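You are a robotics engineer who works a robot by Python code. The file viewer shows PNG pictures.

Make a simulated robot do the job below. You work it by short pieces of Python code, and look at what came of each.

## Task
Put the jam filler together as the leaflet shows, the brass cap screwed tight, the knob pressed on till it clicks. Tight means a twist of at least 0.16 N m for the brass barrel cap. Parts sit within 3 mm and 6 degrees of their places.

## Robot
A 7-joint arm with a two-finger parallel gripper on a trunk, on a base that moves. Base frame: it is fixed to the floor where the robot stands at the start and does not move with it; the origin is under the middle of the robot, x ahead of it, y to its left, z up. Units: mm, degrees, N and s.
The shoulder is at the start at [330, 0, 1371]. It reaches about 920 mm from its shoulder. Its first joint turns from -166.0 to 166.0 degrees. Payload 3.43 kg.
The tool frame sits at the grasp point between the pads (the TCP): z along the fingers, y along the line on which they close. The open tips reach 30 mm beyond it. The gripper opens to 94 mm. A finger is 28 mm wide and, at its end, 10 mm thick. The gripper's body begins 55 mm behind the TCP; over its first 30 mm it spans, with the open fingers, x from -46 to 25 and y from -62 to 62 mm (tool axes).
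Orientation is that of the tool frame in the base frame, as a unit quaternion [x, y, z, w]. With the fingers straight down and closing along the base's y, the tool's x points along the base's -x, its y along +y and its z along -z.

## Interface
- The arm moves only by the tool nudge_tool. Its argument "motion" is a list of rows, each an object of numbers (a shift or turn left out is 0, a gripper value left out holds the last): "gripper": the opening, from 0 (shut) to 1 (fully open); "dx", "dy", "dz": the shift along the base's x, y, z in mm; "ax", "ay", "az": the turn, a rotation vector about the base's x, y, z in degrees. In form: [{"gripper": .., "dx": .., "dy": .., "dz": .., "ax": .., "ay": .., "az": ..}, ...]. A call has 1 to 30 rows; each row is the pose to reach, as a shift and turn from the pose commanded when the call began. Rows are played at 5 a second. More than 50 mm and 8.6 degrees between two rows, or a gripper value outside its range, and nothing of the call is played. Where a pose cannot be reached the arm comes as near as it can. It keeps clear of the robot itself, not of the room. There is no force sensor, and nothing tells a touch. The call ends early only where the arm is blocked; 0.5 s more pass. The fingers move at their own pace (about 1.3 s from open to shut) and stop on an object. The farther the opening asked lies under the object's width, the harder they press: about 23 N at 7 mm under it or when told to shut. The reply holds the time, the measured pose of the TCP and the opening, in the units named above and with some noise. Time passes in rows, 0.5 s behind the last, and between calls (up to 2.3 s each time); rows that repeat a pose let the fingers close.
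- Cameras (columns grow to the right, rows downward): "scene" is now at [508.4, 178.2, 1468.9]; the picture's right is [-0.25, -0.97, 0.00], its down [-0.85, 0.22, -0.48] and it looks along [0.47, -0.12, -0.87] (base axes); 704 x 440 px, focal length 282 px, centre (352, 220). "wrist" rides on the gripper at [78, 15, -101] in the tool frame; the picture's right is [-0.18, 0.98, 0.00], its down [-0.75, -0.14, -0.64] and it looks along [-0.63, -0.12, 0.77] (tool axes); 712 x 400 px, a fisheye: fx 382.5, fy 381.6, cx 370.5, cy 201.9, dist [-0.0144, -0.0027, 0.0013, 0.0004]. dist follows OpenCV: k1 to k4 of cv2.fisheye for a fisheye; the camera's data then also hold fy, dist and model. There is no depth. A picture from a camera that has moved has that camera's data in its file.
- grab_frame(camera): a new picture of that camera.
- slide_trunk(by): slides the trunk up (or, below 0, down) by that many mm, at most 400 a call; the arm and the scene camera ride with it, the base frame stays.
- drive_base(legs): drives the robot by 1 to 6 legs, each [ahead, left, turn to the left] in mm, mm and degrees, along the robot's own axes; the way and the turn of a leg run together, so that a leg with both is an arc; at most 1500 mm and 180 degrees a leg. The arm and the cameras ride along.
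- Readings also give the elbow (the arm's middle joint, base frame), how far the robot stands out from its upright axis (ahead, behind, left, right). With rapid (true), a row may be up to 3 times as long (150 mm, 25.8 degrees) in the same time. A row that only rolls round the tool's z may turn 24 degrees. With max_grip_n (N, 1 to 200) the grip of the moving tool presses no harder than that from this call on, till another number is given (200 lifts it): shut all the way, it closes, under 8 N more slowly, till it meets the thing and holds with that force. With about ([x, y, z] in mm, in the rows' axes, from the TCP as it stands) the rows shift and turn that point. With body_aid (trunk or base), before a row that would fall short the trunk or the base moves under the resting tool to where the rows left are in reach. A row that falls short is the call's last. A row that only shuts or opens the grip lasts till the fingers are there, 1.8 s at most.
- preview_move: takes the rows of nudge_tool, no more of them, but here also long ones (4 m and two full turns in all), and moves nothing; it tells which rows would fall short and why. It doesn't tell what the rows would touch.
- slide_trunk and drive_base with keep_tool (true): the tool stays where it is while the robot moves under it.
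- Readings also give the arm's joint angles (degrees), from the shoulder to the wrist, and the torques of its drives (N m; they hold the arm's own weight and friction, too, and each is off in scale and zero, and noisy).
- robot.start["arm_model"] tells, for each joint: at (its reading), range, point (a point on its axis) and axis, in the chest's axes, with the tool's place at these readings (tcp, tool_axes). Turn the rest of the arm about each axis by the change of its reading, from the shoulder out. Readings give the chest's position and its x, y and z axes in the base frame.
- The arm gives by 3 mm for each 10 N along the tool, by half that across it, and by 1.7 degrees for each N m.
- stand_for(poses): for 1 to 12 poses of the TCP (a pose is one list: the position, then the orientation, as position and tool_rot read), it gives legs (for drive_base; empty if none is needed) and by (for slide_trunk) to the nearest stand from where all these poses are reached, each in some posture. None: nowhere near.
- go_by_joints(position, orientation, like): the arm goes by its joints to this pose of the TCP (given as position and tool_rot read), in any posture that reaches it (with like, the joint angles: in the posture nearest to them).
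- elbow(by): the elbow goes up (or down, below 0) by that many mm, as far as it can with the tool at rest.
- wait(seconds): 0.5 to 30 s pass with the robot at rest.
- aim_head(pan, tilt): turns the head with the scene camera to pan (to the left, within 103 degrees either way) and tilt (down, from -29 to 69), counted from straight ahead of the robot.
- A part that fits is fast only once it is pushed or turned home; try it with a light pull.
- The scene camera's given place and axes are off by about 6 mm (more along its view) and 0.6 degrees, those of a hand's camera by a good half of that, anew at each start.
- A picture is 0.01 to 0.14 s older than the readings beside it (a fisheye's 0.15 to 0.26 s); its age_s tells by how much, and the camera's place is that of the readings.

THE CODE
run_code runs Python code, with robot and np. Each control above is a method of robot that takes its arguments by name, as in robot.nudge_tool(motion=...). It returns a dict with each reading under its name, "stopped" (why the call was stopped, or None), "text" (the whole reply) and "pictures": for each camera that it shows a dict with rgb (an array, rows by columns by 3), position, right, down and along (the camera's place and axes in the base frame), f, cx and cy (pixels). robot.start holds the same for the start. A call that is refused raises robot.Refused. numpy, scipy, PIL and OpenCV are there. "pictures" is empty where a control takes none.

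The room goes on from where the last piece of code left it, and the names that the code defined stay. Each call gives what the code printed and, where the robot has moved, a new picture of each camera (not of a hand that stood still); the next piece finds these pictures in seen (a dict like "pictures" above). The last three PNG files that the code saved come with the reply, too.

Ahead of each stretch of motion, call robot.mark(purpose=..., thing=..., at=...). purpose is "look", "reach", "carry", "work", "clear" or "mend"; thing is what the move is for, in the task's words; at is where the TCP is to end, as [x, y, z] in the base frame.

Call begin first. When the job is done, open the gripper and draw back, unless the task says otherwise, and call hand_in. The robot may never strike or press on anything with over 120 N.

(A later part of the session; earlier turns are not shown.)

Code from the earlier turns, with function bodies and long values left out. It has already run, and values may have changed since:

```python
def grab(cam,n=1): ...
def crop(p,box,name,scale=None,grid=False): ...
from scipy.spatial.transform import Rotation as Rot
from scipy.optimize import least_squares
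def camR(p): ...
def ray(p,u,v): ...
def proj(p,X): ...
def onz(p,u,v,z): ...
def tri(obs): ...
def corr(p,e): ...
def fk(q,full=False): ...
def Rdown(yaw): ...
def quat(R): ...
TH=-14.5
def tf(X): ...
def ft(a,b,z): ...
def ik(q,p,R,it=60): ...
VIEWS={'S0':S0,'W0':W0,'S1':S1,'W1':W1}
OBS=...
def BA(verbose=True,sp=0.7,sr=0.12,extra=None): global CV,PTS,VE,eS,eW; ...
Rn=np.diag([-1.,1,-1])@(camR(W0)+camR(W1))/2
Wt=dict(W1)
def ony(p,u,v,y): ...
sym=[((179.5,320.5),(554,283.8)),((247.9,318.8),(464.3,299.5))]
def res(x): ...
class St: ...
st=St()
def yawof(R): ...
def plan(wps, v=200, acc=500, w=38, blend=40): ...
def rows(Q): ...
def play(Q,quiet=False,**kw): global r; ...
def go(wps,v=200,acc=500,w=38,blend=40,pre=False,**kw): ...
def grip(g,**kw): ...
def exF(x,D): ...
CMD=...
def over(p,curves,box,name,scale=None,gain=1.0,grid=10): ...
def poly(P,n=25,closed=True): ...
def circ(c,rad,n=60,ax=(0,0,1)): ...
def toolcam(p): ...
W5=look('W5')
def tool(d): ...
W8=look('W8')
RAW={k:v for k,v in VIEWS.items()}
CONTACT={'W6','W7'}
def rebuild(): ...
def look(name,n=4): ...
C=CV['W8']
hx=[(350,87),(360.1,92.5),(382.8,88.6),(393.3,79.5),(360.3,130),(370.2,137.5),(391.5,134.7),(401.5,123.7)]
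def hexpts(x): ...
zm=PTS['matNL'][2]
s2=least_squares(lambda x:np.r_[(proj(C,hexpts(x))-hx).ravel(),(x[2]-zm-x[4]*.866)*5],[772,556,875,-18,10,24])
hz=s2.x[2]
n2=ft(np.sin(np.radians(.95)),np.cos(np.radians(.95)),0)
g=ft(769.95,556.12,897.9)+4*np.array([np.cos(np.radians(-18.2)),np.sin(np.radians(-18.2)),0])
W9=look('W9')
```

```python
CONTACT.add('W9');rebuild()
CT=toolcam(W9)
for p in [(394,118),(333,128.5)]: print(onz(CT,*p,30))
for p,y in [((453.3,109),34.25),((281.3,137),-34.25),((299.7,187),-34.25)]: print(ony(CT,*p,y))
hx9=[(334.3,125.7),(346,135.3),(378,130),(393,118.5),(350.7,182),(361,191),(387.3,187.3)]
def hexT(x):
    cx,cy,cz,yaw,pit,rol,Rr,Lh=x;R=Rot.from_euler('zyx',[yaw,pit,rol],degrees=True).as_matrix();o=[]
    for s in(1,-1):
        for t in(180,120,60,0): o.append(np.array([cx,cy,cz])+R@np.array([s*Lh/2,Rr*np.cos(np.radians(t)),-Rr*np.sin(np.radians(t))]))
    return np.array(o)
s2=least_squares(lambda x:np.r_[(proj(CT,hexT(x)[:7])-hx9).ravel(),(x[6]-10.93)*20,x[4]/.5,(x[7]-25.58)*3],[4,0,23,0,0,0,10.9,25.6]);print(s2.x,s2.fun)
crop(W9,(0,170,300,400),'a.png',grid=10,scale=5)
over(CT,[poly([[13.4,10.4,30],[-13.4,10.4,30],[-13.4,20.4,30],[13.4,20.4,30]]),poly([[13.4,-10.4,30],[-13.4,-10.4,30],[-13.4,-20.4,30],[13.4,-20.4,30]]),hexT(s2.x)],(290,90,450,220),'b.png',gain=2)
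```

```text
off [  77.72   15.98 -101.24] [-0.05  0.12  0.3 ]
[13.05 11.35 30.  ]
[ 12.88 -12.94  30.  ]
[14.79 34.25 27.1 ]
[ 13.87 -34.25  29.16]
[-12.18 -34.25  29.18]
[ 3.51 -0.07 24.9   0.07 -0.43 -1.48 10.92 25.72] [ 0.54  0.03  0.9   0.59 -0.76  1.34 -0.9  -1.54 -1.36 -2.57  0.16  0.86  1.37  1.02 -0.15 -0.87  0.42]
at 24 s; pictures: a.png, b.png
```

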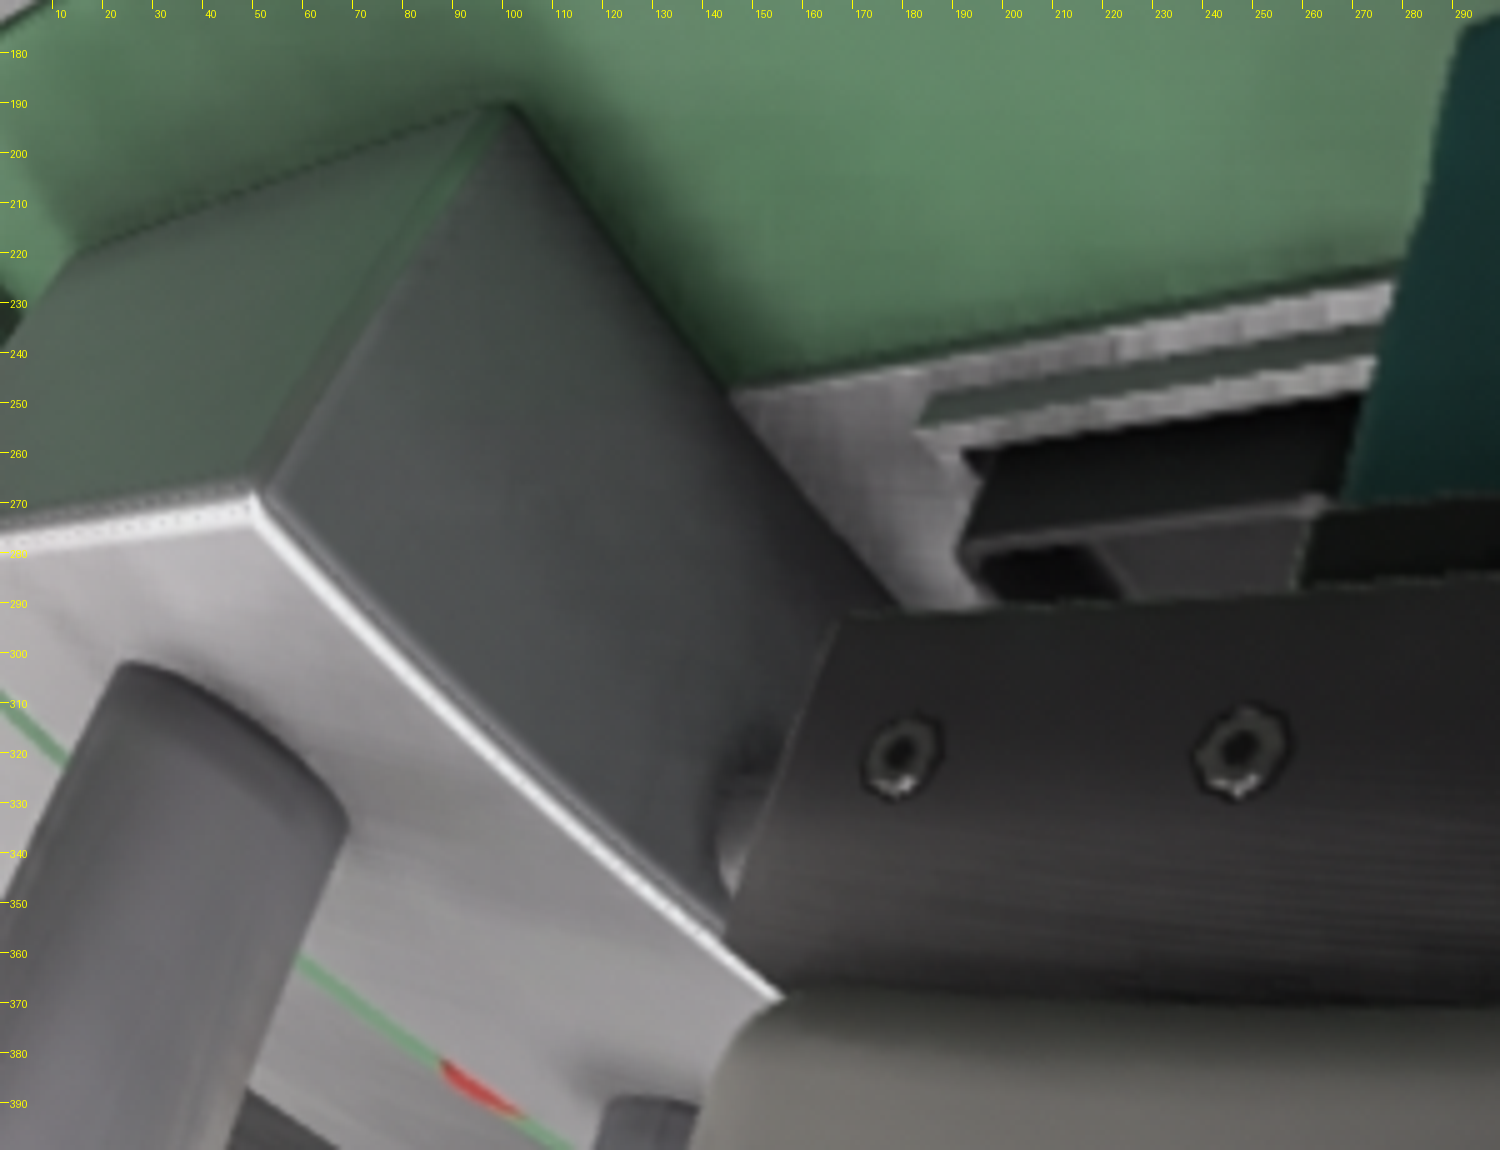

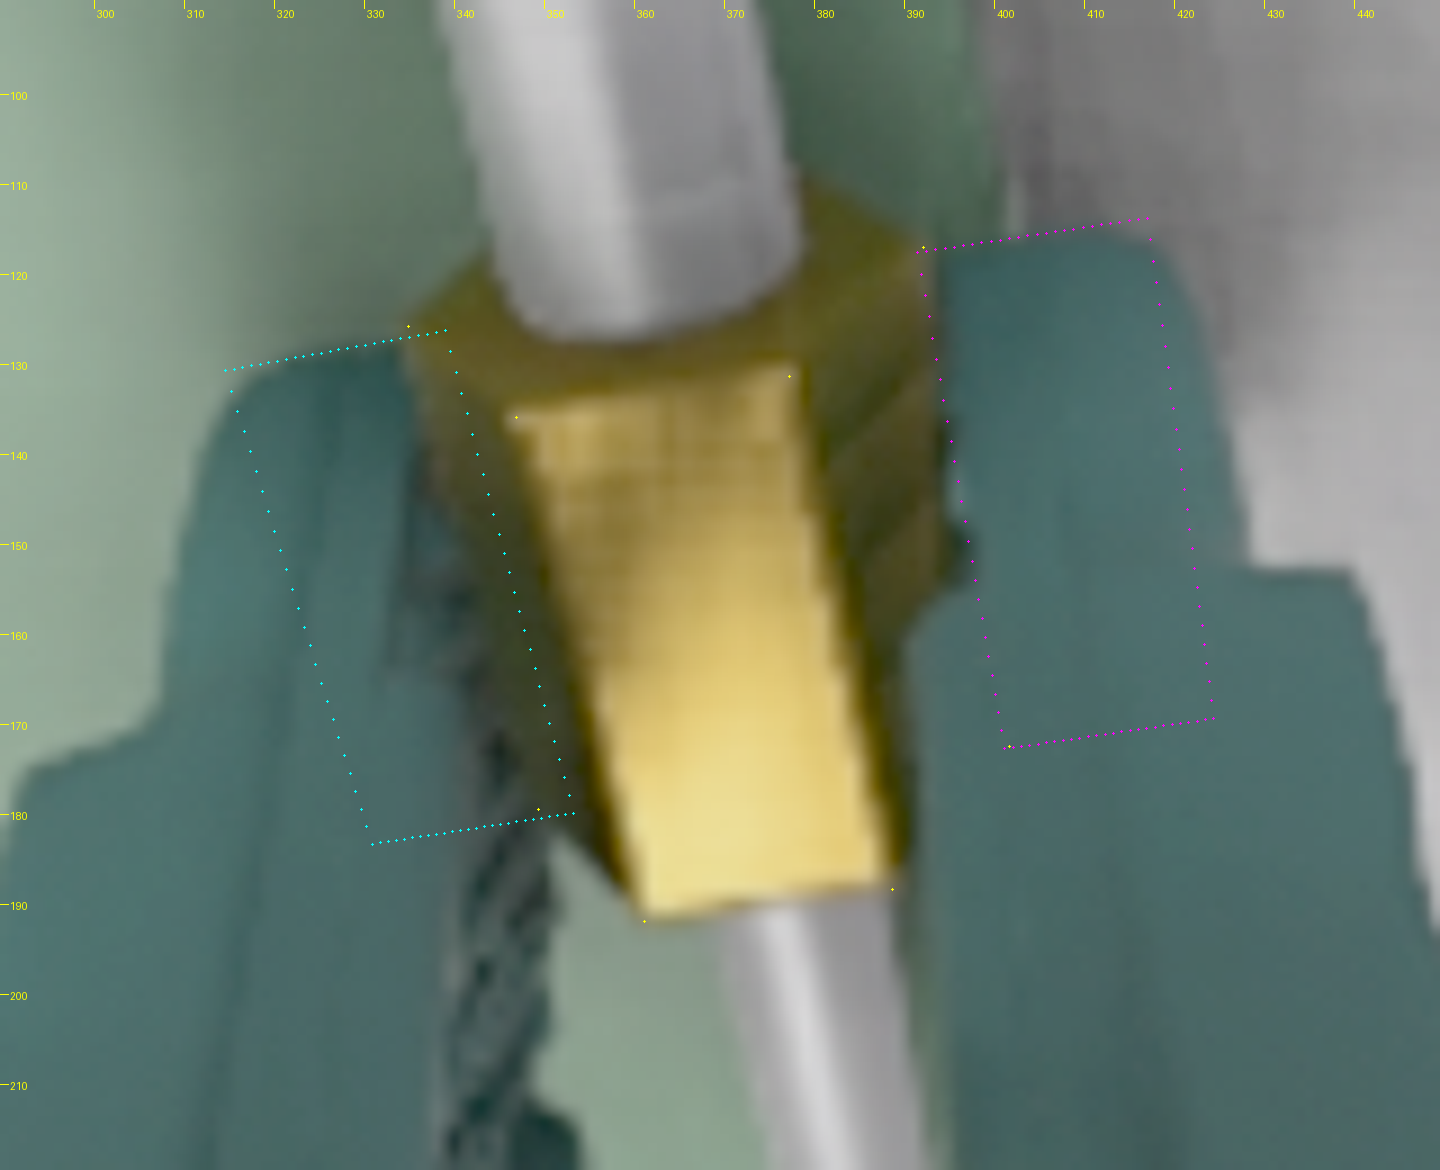

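```python
BY=TH-0.88
nb=np.array([-np.sin(np.radians(BY)),np.cos(np.radians(BY)),0]) # out of the ports
p1=PTS['port1'].copy()
pre=p1+nb*(41.3+12);pre[2]=939
robot.mark(purpose='carry',thing='left nozzle',at=(p1+nb*16.3+[0,0,25]).tolist())
go([(st.p+[0,0,48],None,None),(pre+nb*10+[0,0,3],BY+90,None),(pre,None,None)],v=140,w=40,blend=[25,8])
W10=look('W10');S10=grab('scene',4)
crop(W10,(250,0,480,260),'a.png',grid=10,scale=5)
crop(S10,(230,200,390,350),'b.png',grid=10)
```

```text
rows 15 t 27.0 stopped None cmd [932.76 267.54 939.  ] tab [836.07 492.56 939.  ] meas-cmd [ 0.24 -0.14  0.7 ] rot err [ 0.02  0.16 -0.47] gap 20.8 
  q [-87.8, 58.6, 91.9, 89.5, -58.5, -88.2, -76.8] tau [0.08, 15.92, -7.27, 4.63, -1.02, -0.12, 0.05] chest [557.6, 0.2, 1369.7]
W10 cam in cmd tool [  75.74   14.29 -101.6 ] [-0.18  0.02  0.61]
off [  77.39   15.7  -101.3 ] [-0.07  0.11  0.35]
at 27 s; pictures: scene, wrist, a.png, b.png
```

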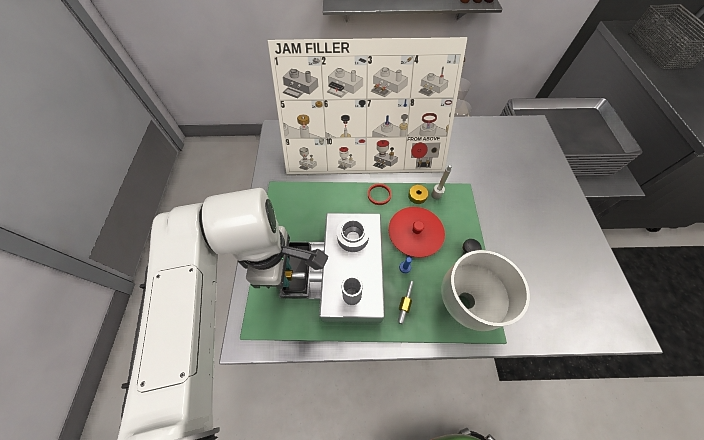

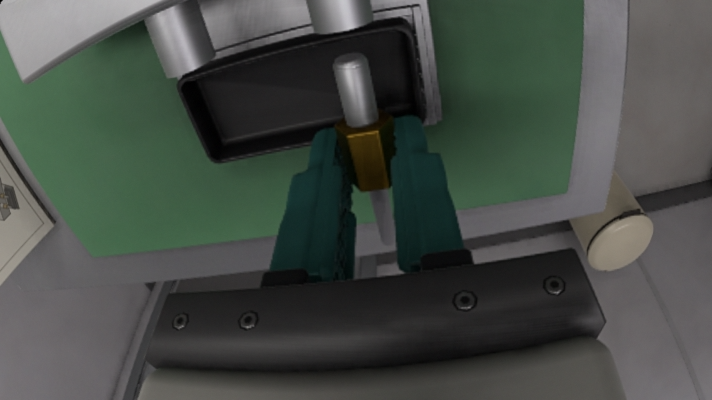

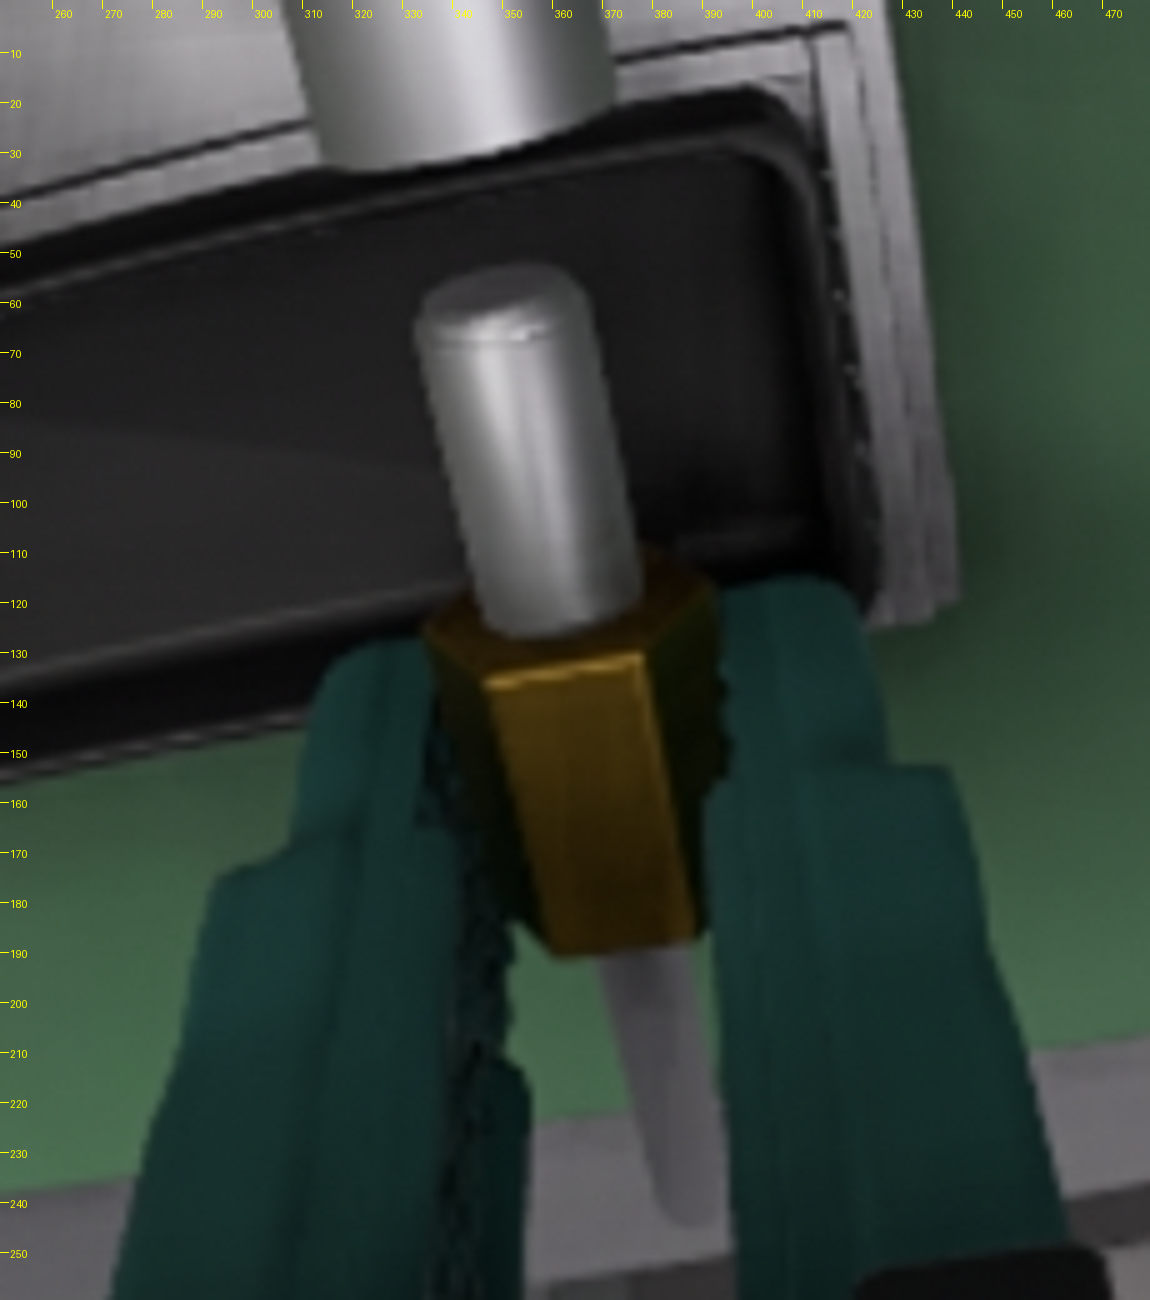

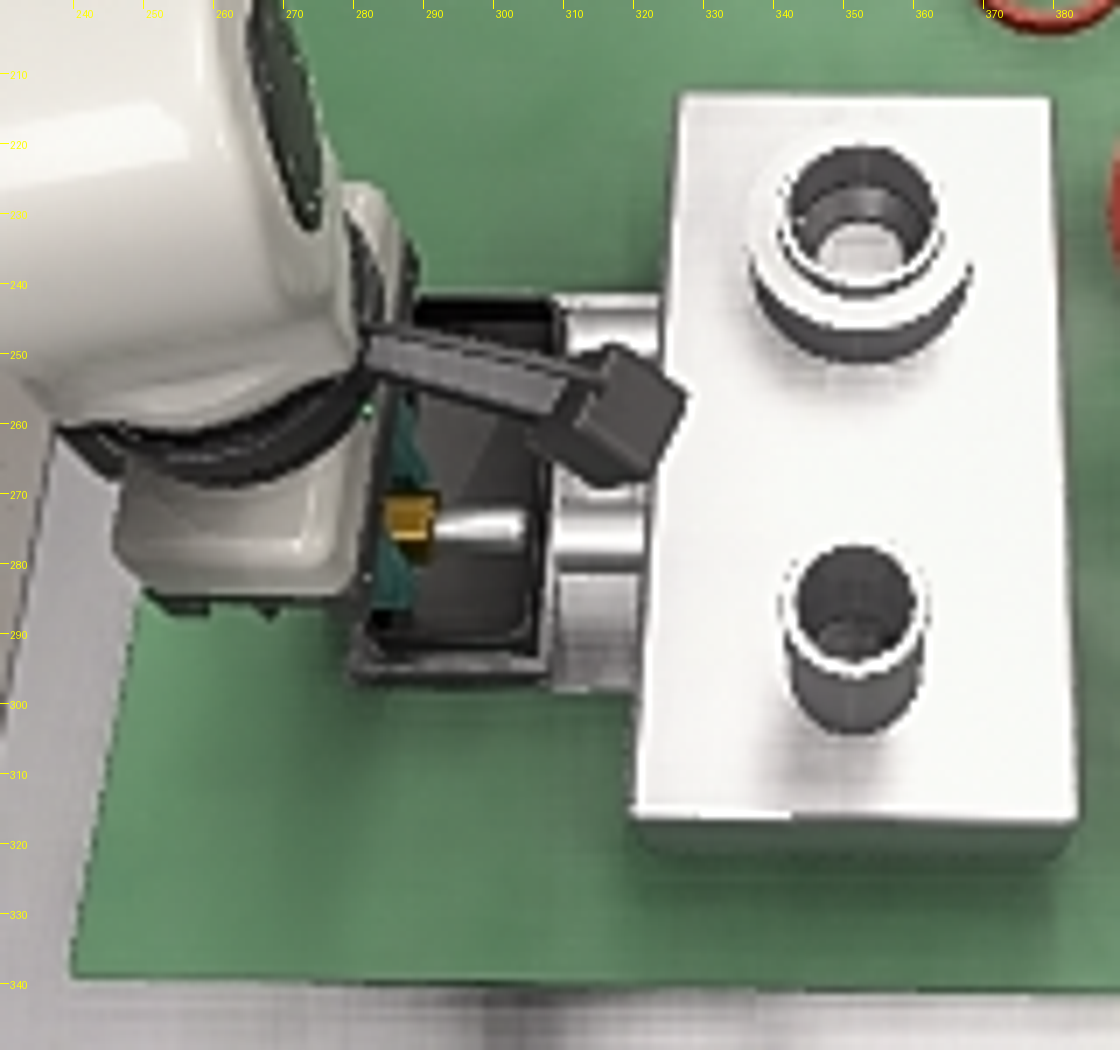

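```python
from scipy.ndimage import map_coordinates,gaussian_filter
def edge(p,uv,nrm,rng=3,sign=0,tang=1):
    img=p['rgb'].astype(float);uv=np.array(uv,float);n=np.array(nrm,float);n/=np.linalg.norm(n);t=np.array([-n[1],n[0]])
    s=np.arange(-rng-1,rng+1.01,.1);prof=0
    for k in np.arange(-tang,tang+.1,1):
        P=uv+s[:,None]*n+k*t;prof=prof+np.array([map_coordinates(img[...,c],[P[:,1],P[:,0]],order=1,mode='nearest') for c in range(3)]).T
    prof=gaussian_filter(prof/(2*tang+1),(5,0));g=np.gradient(prof,axis=0)*10
    m=np.linalg.norm(g,axis=1) if sign==0 else sign*g.sum(1)/1.73
    m[:10]=0;m[-10:]=0;i=m.argmax();return uv+s[i]*n,m[i]
def cyld(C,uv,c,ax):
    d=ray(C,*uv);n=np.cross(d,ax);n/=np.linalg.norm(n);return abs((np.array(c)-C['position'])@n)
def sil(p,a,b,n=8,rng=2.5):
    a=np.array(a,float);b=np.array(b,float);t=b-a;o=[edge(p,q,[-t[1],t[0]],rng) for q in np.linspace(a,b,n)]
    return np.array([q for q,m in o]),np.array([m for q,m in o])
crop((255*(W10['rgb']/255.)**.7).astype(np.uint8),(0,0,260,270),'a.png',grid=10,scale=5)
CT=toolcam(W10)
E={}
for n,(a,b) in dict(pL=((306.5,2),(312,28)),pR=((370.3,2),(372.5,16)),sL=((334,70),(345,116)),sR=((368,64),(377,112))).items():
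    E[n],m=sil(W10,a,b);print(n,E[n].round(1).tolist(),m.round())
for z in(24,25,26):
    for nm,L in(('port',('pL','pR')),('stub',('sL','sR'))):
        pts=np.vstack([E[k] for k in L])
        s3=least_squares(lambda x:[cyld(CT,q,[45,x[0],z],[1,x[2],0])-x[1] for q in pts]+[x[2]*(10 if nm=='port' else 0)],[0,8,0]);print(z,nm,s3.x,np.degrees(s3.x[2]),np.std(s3.fun))
print(onz(CT,340,32.5,25-10.3),onz(CT,348,56.5,25))
```

```text
pL [[305.8, 2.1], [306.9, 5.8], [308.1, 9.4], [309.1, 13.1], [309.6, 16.9], [310.6, 20.5], [308.8, 24.8], [313.0, 27.8]] [56. 57. 56. 52. 53. 49. 10. 37.]
pR [[369.9, 2.1], [370.8, 4.0], [371.3, 5.9], [371.4, 8.0], [371.5, 10.0], [372.8, 11.9], [372.7, 13.9], [372.9, 15.9]] [45. 43. 43. 35. 15.  6. 27. 28.]
sL [[333.4, 70.1], [335.1, 76.7], [336.6, 83.3], [338.1, 89.9], [339.7, 96.4], [341.4, 103.0], [342.8, 109.6], [344.5, 116.1]] [30. 35. 39. 39. 38. 39. 41. 34.]
sR [[368.1, 64.0], [369.6, 70.8], [371.2, 77.6], [372.2, 84.5], [373.4, 91.4], [374.7, 98.2], [376.3, 105.0], [377.7, 111.9]] [33. 33. 28. 25. 27. 37. 35. 22.]
24 port [ 0.61 10.13  0.01] 0.7335948322093455 0.2314876725598972
24 stub [0.11 6.07 0.01] 0.48817186035775895 0.03803803248013977
25 port [ 0.5  10.21  0.01] 0.7397238217279818 0.23328998699844952
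25 stub [-0.    6.12  0.01] 0.48817185686531156 0.03833965783658823
26 port [ 0.39 10.29  0.01] 0.7458097960086043 0.23509202518923686
26 stub [-0.12  6.17  0.01] 0.4881718196334606 0.03864128319303569
[54.09  0.31 14.7 ] [42.53 -0.19 25.  ]
at 27 s; pictures: a.png
```

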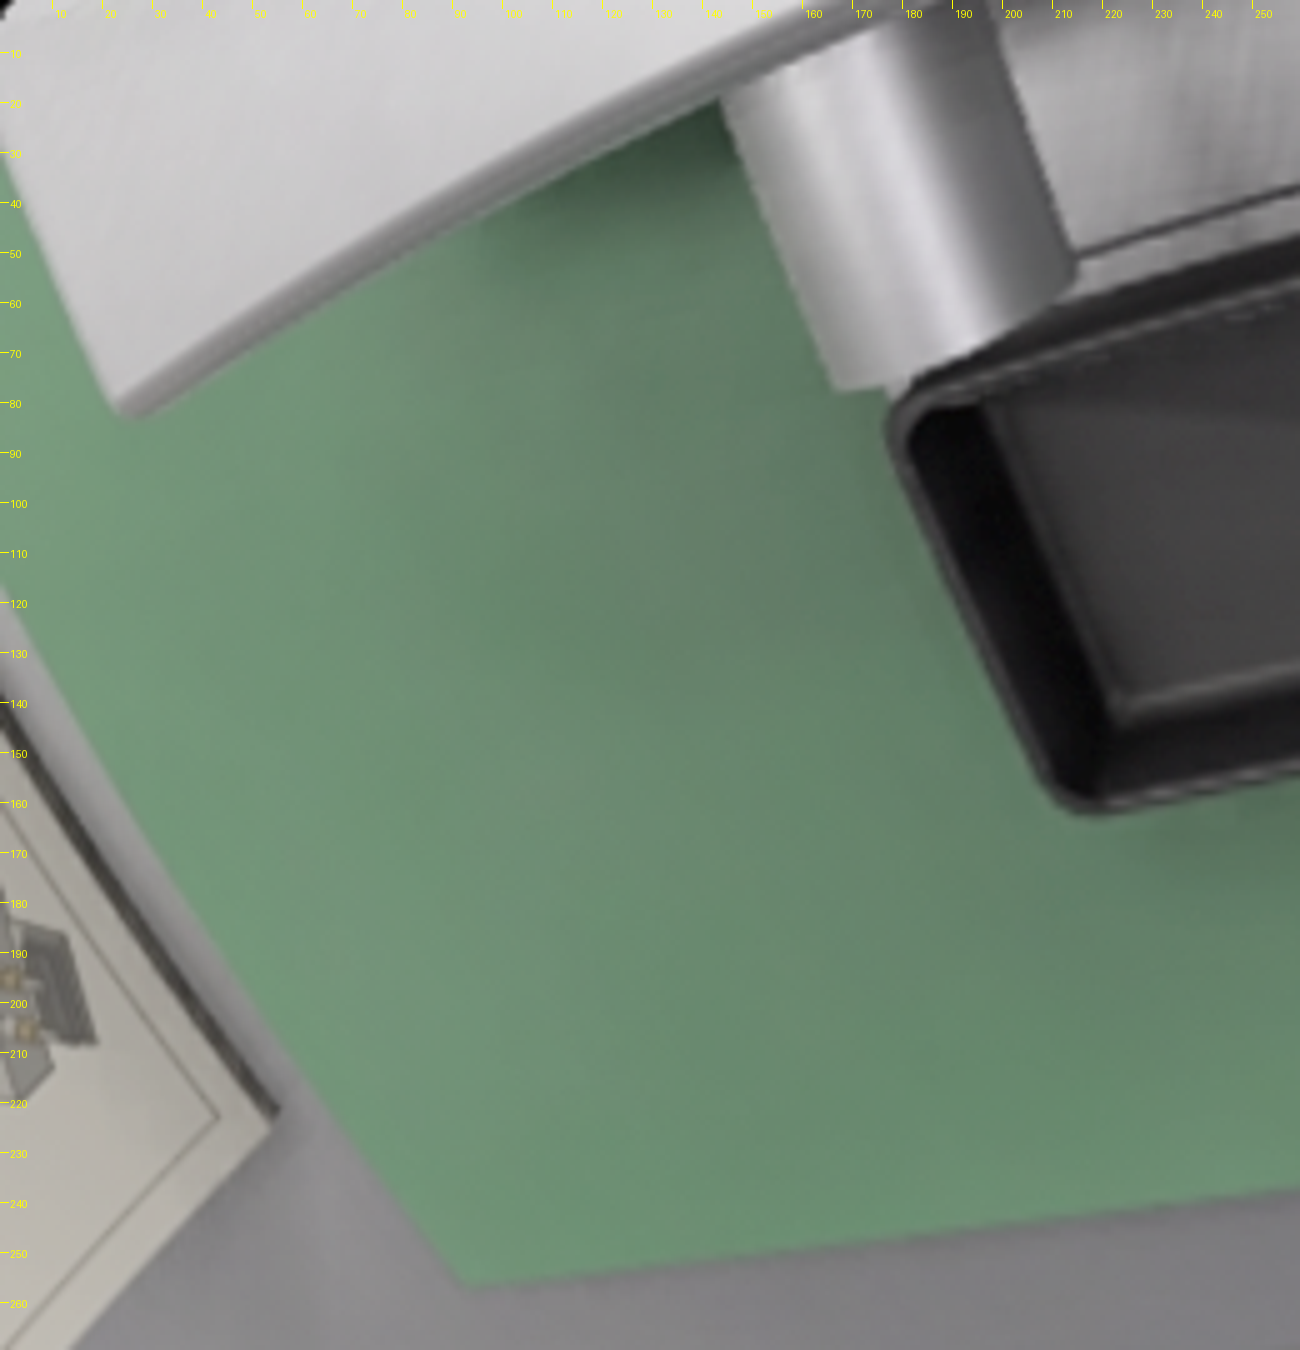

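```python
def rebuild(verbose=False):
    ks=[k for k in CMD if k not in CONTACT]
    # given camera = cmd*(off) + world bias
    A=[];b=[]
    for k in ks:
        A.append(np.hstack([CMD[k][1],np.eye(3)]));b.append(RAW[k]['position']-CMD[k][0])
    A.append(np.hstack([np.eye(3)*2,np.zeros((3,3))]));b.append(2*np.array([78,15,-101.]))
    x=np.linalg.lstsq(np.vstack(A),np.concatenate(b),rcond=None)[0];off,wb=x[:3],x[3:]
    Ro=Rot.from_matrix([CMD[k][1].T@camR(RAW[k]) for k in ks]).mean().as_matrix()
    for k,p in RAW.items():
        if k[0]!='W': continue
        Rt=camR(p)@Ro.T;pt=p['position']-Rt@off-wb
        if k in ks:
            pt=.4*pt+.6*CMD[k][0];Rt=Rot.from_matrix([Rt,CMD[k][1]]).mean([.6,.4]).as_matrix()
        q=dict(p);q['position']=pt+Rt@Wt['position'];q['right'],q['down'],q['along']=(Rt@camR(Wt)).T;VIEWS[k]=q
    if verbose:print('off',off,wb,np.degrees(Rot.from_matrix(Ro@Rn.T).as_rotvec()))
rebuild(True)
# finger fit again: visual gap offset, tip depth and finger centre left free
tipobs=[((1,-47.05),(254.1,142.8)),((-1,-47.05),(274.4,191.9)),((1,47.05),(484.5,106.2)),((-1,47.05),(485.5,162.3)),((1,34.25),(453.3,109)),((1,-34.25),(281.3,137)),((-1,-34.25),(299.7,187)),((1,24.15),(428,112.8)),((1,-24.15),(305,132.7))]
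def res(x):
    C=corr(Wt,x[:6]);o=[];w=x[6]
    for (sx,y),uv in tipobs: o+=list((proj(C,[sx*w+x[7],y+np.sign(y)*x[14],30+x[8]])-uv)/.7)
    for i,(a,b) in enumerate(sym):
        P=np.array([x[9],x[10+2*i],x[11+2*i]]);o+=list((proj(C,P*[1,-1,1])-a)/.5)+list((proj(C,P)-b)/.5)
    o+=[(w-14)/1,x[7]/4,(C['position'][2]+102.1)/.3]+list(x[:3]/[2.5,2.5,4])+list(x[3:6]/.3)
    return o
sol=least_squares(res,np.r_[np.zeros(6),14,0,0,20,35,-60,18,-63,0]);print(sol.x,sol.cost,np.round(sol.fun,1),corr(Wt,sol.x[:6])['position'])
eWf=sol.x[:6].copy();covF=np.linalg.inv(sol.jac.T@sol.jac)[:6,:6]+np.diag([.2,.2,.2,.07,.07,.07])**2;LF=np.linalg.cholesky(np.linalg.inv(covF)).T
OBS['W10']=dict(matFL=(93,257),leafL=(53.7,225),bodyFL=(23.5,82),port1=(343,25.8),port2=(190.3,65.7),frO=(419,7))
OBS['W9']=dict(bodyNL=(50.5,270.5),plate=(146,248),frO=(182.3,255.3),matNL=(379.5,22))
BA(verbose=False,extra=exF,sp=.5,sr=.12)
for k in('matNL','port1','port2','barrel','boss','bodyNL','bodyNR','bodyFL','bodyFR','valve','frO','plate'):print(k,tf(PTS[k]))
CT=toolcam(W10);print(CT['position'])
C=CV['W10']
for k in('port1','port2'): print(k,CT['position']+camR(CT)@camR(C).T@(PTS[k]-C['position']))
s2=least_squares(lambda x:np.r_[(proj(CT,hexT(x)[:7])-hx9).ravel(),(x[6]-10.93)*20,x[4]/.5,(x[7]-25.58)*3],[4,0,23,0,0,0,10.9,25.6]);print(s2.x)
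```

```text
off [  77.9    14.79 -101.  ] [0.63 1.19 0.3 ] [-0.07  0.11  0.35]
[ -0.41  -0.91  -2.2    0.02   0.08  -0.18  13.6   -3.33   2.65  19.99  39.85 -61.33  21.8  -61.29   0.94] 4.227946685460373 [-0.4 -0.3 -0.5  0.1 -0.1 -0.6 -0.2 -1.3 -0.1  0.8  0.6  0.   0.6  1.3  0.2  0.  -0.2 -0.1 -0.  -0.6  0.1  0.5  0.   0.4 -0.1 -0.4 -0.4 -0.8  0.  -0.2 -0.4
 -0.5  0.1  0.3 -0.6] [  80.15   14.98 -102.1 ]
cost 73.22420207138967 406
eS [ 5.43  5.93  6.5  -0.54 -0.05  0.2 ] [1.55 1.52 1.04 0.15 0.14 0.12]
eW [-0.61 -2.85 -3.89 -0.04 -0.05  0.04] [0.35 0.48 0.46 0.1  0.09 0.08]
S0 [ 0.02  0.08 -0.35 -0.01  0.01  0.02] rms 0.3 []
W0 [-0.06  0.34  0.04 -0.16 -0.05  0.03] rms 0.3 []
S1 [ 0.05 -0.    0.38 -0.02 -0.02 -0.  ] rms 0.29 []
W1 [ 0.04 -0.17 -0.26  0.11 -0.    0.07] rms 0.28 []
W2 [-0.27 -0.17  0.52  0.12  0.06 -0.07] rms 0.32 []
W3 [-0.16  0.98 -0.39 -0.25 -0.04  0.07] rms 0.36 []
W4 [ 0.22 -0.4   0.33  0.07  0.04 -0.05] rms 0.33 []
W8 [-0.48  0.29 -0.21 -0.08 -0.11 -0.01] rms 0.48 [('frO', [-0.9, 1.7])]
W5 [ 0.8  -0.16 -0.15 -0.01 -0.02  0.07] rms 0.35 []
W6 [ 0.04  0.11 -0.29  0.03 -0.01  0.01] rms 0.3 []
W7 [ 0.16 -0.47 -0.21  0.07  0.02  0.03] rms 0.21 []
W10 [-0.24  0.    0.03  0.03  0.01 -0.07] rms 0.33 []
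W9 [-0.11 -0.24  0.5   0.    0.03  0.11] rms 0.47 []
matNL [723.77 573.87 865.01]
port1 [834.94 438.71 912.21]
port2 [894.34 437.54 912.18]
barrel [794.3  354.09 991.5 ]
boss [914.17 351.99 960.35]
bodyNL [757.24 411.94 925.24]
bodyNR [755.46 296.11 925.25]
bodyFL [972.92 408.88 925.24]
bodyFR [971.17 293.09 925.24]
valve [868.16 238.6  917.07]
frO [806.02 444.1  876.23]
plate [801.84 413.52 868.86]
[  82.72   15.26 -102.16]
port1 [54.16  0.54 26.87]
port2 [ 54.33 -58.87  26.86]
[ 4.37  0.14 24.83  0.05 -0.43 -1.52 10.92 25.72]
at 27 s; pictures: none, as the robot has not moved
```

```python
def cyl_sil(C,c,ax,rad,s0,s1,n=10):
    ax=np.array(ax,float);c=np.array(c,float);v=C['position']-c;v-=ax*(v@ax);D=np.linalg.norm(v);v/=D;w=np.cross(ax,v);al=np.arccos(rad/D)
    return [c+np.linspace(s0,s1,n)[:,None]*ax+rad*(np.cos(al)*v+sg*np.sin(al)*w) for sg in(1,-1)]
def normals(uv):
    t=np.gradient(uv,axis=0);t/=np.linalg.norm(t,axis=1)[:,None];return np.c_[-t[:,1],t[:,0]]
def fit_edges(model,x0,prior,rngs=(3,2,1.5),minmag=6,show=None):
    x=np.array(x0,float)
    for rng in rngs:
        M=model(x);meas=[]
        for C,P in M:
            uv=proj(C,P);N=normals(uv);q=[edge(C,a,n,rng) for a,n in zip(uv,N)]
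            ok=np.array([m>minmag for _,m in q])&(uv[:,0]>1)&(uv[:,1]>1)&(uv[:,0]<C['rgb'].shape[1]-2)&(uv[:,1]<C['rgb'].shape[0]-2)
            meas.append((np.array([a for a,_ in q]),N,ok))
        def res(x): return np.concatenate([(((proj(C,P)-q)*N).sum(1))[ok]/.4 for (C,P),(q,N,ok) in zip(model(x),meas)]+[prior(x)])
        s=least_squares(res,x,loss='soft_l1',f_scale=1.5);x=s.x
    rr=[(int(ok.sum()),round(float(np.median(((proj(C,P)-q)*N).sum(1)[ok])),2),round(float(np.std(((proj(C,P)-q)*N).sum(1)[ok])),2)) if ok.any() else (0,0,0) for (C,P),(q,N,ok) in zip(model(x),meas)]
    return x,rr
def arc(c,rad,t0,t1,u,v,n=16):
    t=np.radians(np.linspace(t0,t1,n))[:,None];return np.array(c)+rad*(np.cos(t)*u+np.sin(t)*v)
na=np.cross(nb,[0,0,1.]);Z=np.array([0,0,1.])
def mport(x):
    c=ft(*x[:3]);rad=x[3];M=[]
    for v in('W5','W6','W7'):
        C=CV[v];M+=[(C,P) for P in cyl_sil(C,c,nb,rad,-21,-4)];M.append((C,arc(c,rad-x[4],0,345,na,Z,24)))
    C=CV['W10'];M+=[(C,P) for P in cyl_sil(C,c,nb,rad,-9,-2,6)];M.append((C,arc(c,rad-x[4],30,150,na,Z,12)))
    return M
x,rr=fit_edges(mport,[835,438.7,912.5,10.3,.3],lambda x:[(x[4]-.3)/.3]);print(x,rr)
over(CV['W7'],[P for C,P in mport(x) if C is CV['W7']],(160,100,290,200),'a.png',gain=1.4)
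over(CV['W10'],[P for C,P in mport(x) if C is CV['W10']],(290,0,400,80),'b.png',gain=1.4)
print(CT['position']+camR(CT)@camR(CV['W10']).T@(ft(*x[:3])-CV['W10']['position']))
def mstub(x):
    c=np.array([x[0],x[1],24.85]);ax=np.array([1,x[2],0]);return [(CT,P) for P in cyl_sil(CT,c,ax,x[3],-22,-3)]+[(CT,arc(c,x[3]-1,50,130,np.array([0,1.,0]),Z,8))]
print(fit_edges(mstub,[42.5,0,0,6.1],lambda x:[0]))
```

```text
[835.7  438.48 911.05  10.42   0.13] [(10, -0.65, 0.27), (10, -0.39, 0.72), (24, -0.01, 0.39), (10, 0.5, 0.26), (9, 0.41, 0.32), (24, 0.05, 0.65), (10, -0.5, 0.26), (10, -0.54, 0.75), (23, -0.09, 0.3), (6, 1.5, 0.0), (4, 1.51, 0.0), (12, 0.54, 0.5)]
[54.38 -0.22 28.02]
(array([43.12,  0.11,  0.01,  6.13]), [(10, 0.05, 0.23), (10, 0.02, 0.16), (8, 0.0, 0.19)])
at 27 s; pictures: a.png, b.png
```

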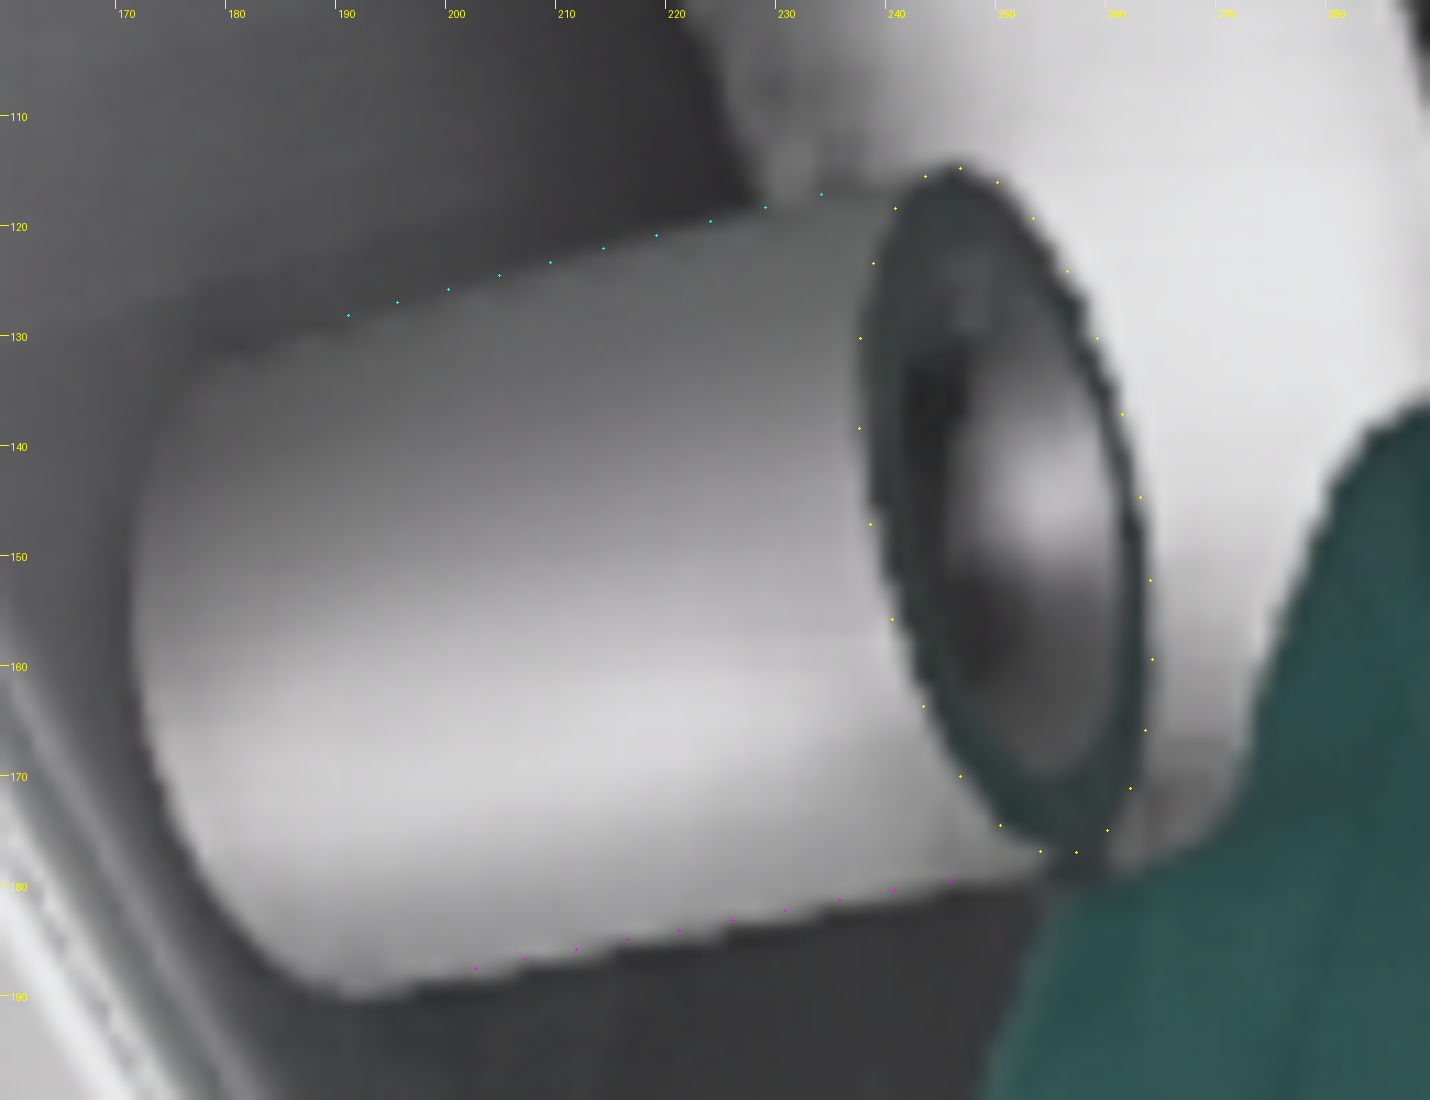

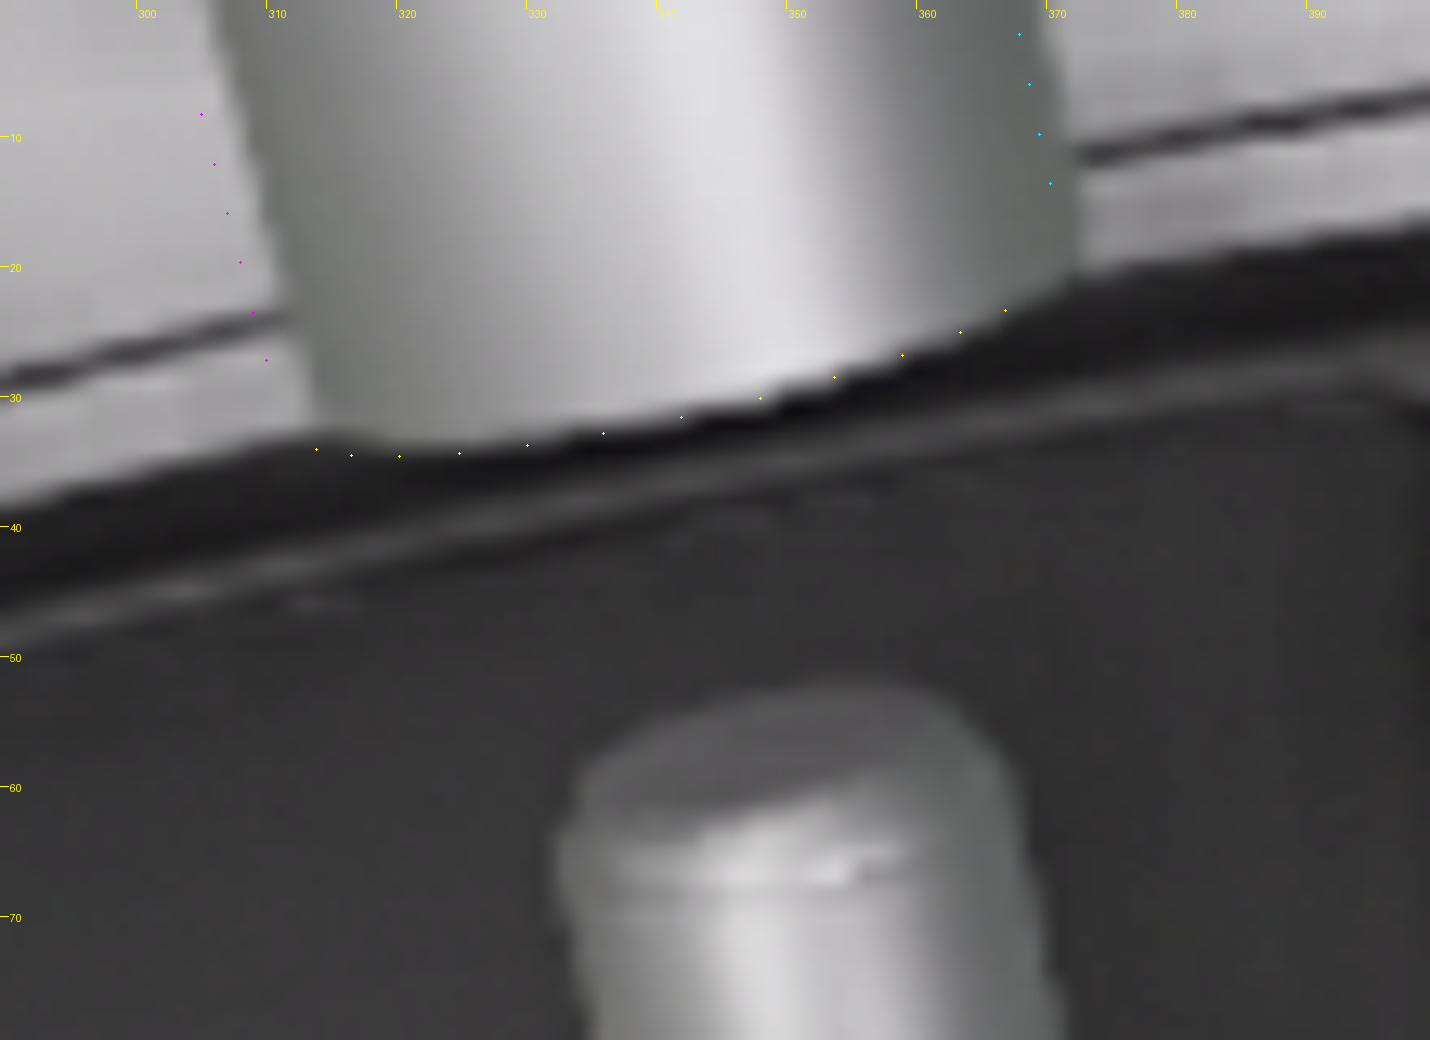

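```python
robot.mark(purpose='work',thing='left nozzle into the near port',at=tool([37,0.4,1.8]).tolist())
go([(tool([6,0.35,1.8]),None,None),(tool([15,0.4,1.8]),None,None)],v=25,acc=100,blend=3)
W11=look('W11');CONTACT.add('W11')
crop(W11,(270,0,450,200),'a.png',grid=10,scale=6)
```

```text
rows 5 t 28.2 stopped None cmd [928.4  253.18 937.2 ] tab [835.43 477.57 937.2 ] meas-cmd [2.8  5.92 1.4 ] rot err [ 0.55 -0.16  0.01] gap 20.8 
  q [-88.3, 57.9, 92.5, 91.7, -57.2, -88.6, -78.9] tau [1.56, 10.69, -2.88, 7.27, -3.36, -1.37, 0.2] chest [557.6, 2.1, 1369.2]
W11 cam in cmd tool [  71.77   14.79 -101.9 ] [ 0.03 -0.65  0.03]
at 28 s; pictures: scene, wrist, a.png
```

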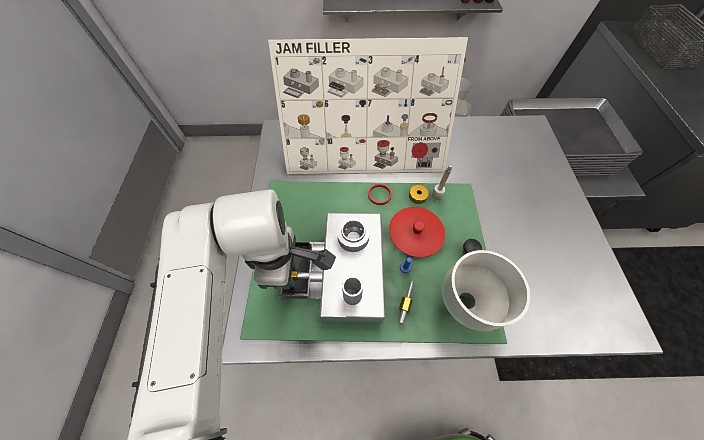

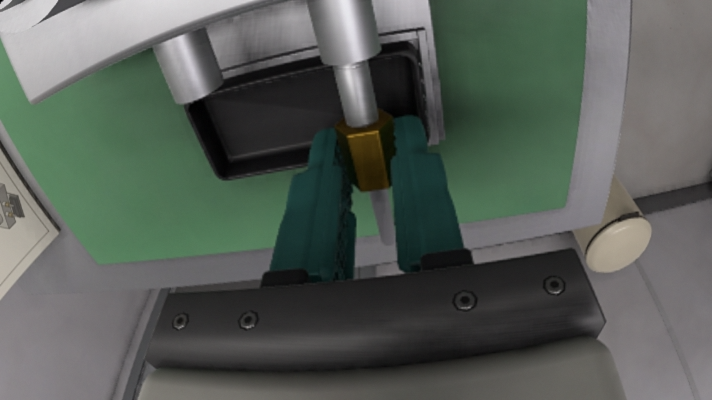

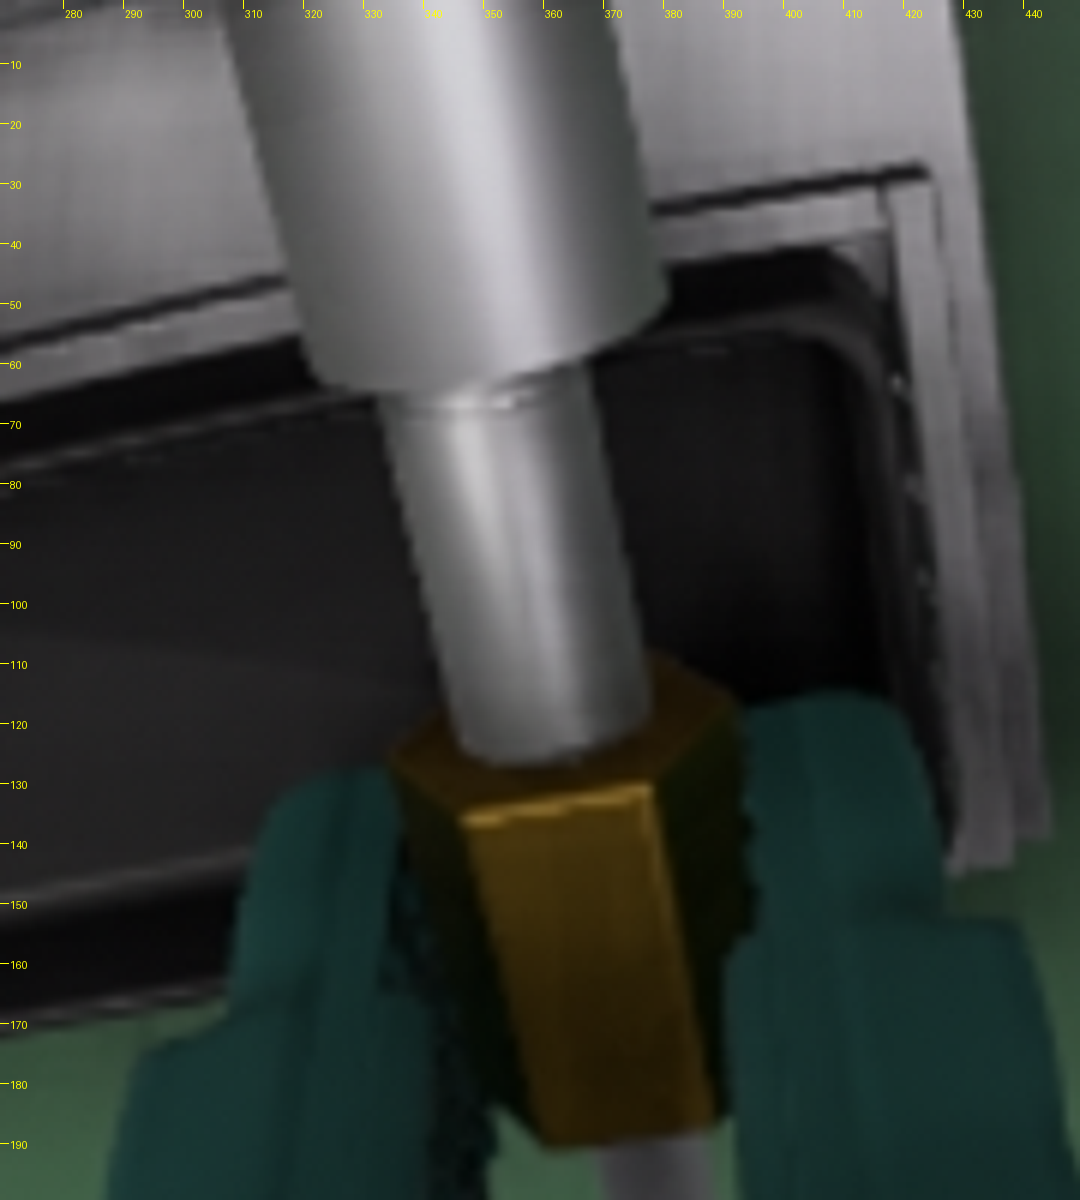

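```python
CT=toolcam(W11);Y=np.array([0,1.,0]);X=np.array([1.,0,0])
for zp in(22,24.85,27,29,31):
    def mp(x):
        c=np.array([x[0],x[1],zp]);ax=np.array([1,x[2],0]);return [(CT,P) for P in cyl_sil(CT,c,ax,x[3],2,16,12)]+[(CT,arc(c,x[3]-.13,20,160,Y,-Z,16))]
    print(zp,*fit_edges(mp,[43.1-(zp-24.85)*.31,0.3-(zp-25)*.12,0,10.3],lambda x:[0]))
def mstub(x):
    c=np.array([43.1,x[0],24.85]);ax=np.array([1,x[1],0]);return [(CT,P) for P in cyl_sil(CT,c,ax,x[2],-22,-5)]
print(fit_edges(mstub,[0,0,6.1],lambda x:[0]))
crop((255*(W11['rgb']/255.)**.7).astype(np.uint8),(310,30,390,90),'a.png',grid=10,scale=16)
crop((255*(W11['rgb']/255.)**.7).astype(np.uint8),(0,0,260,280),'b.png',grid=10,scale=5)
S11=grab('scene',6);crop(S11,(270,220,370,320),'c.png',grid=10)
```

```text
22 [44.98  1.45  0.   10.07] [(12, 0.01, 0.29), (12, -0.02, 0.24), (16, -0.01, 0.49)]
24.85 [44.12  1.14  0.   10.3 ] [(10, 0.05, 0.18), (12, -0.0, 0.2), (16, -0.01, 0.49)]
27 [43.47  0.9   0.   10.48] [(9, -0.02, 0.16), (12, -0.02, 0.23), (16, -0.0, 0.49)]
29 [42.86  0.67  0.   10.65] [(10, 0.01, 0.17), (12, -0.0, 0.3), (16, -0.0, 0.49)]
31 [42.26  0.46  0.   10.81] [(10, -0.04, 0.19), (12, 0.05, 0.27), (16, -0.0, 0.49)]
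(array([0.09, 0.01, 6.14]), [(10, 0.04, 0.19), (10, 0.01, 0.17)])
at 28 s; pictures: a.png, b.png, c.png
```

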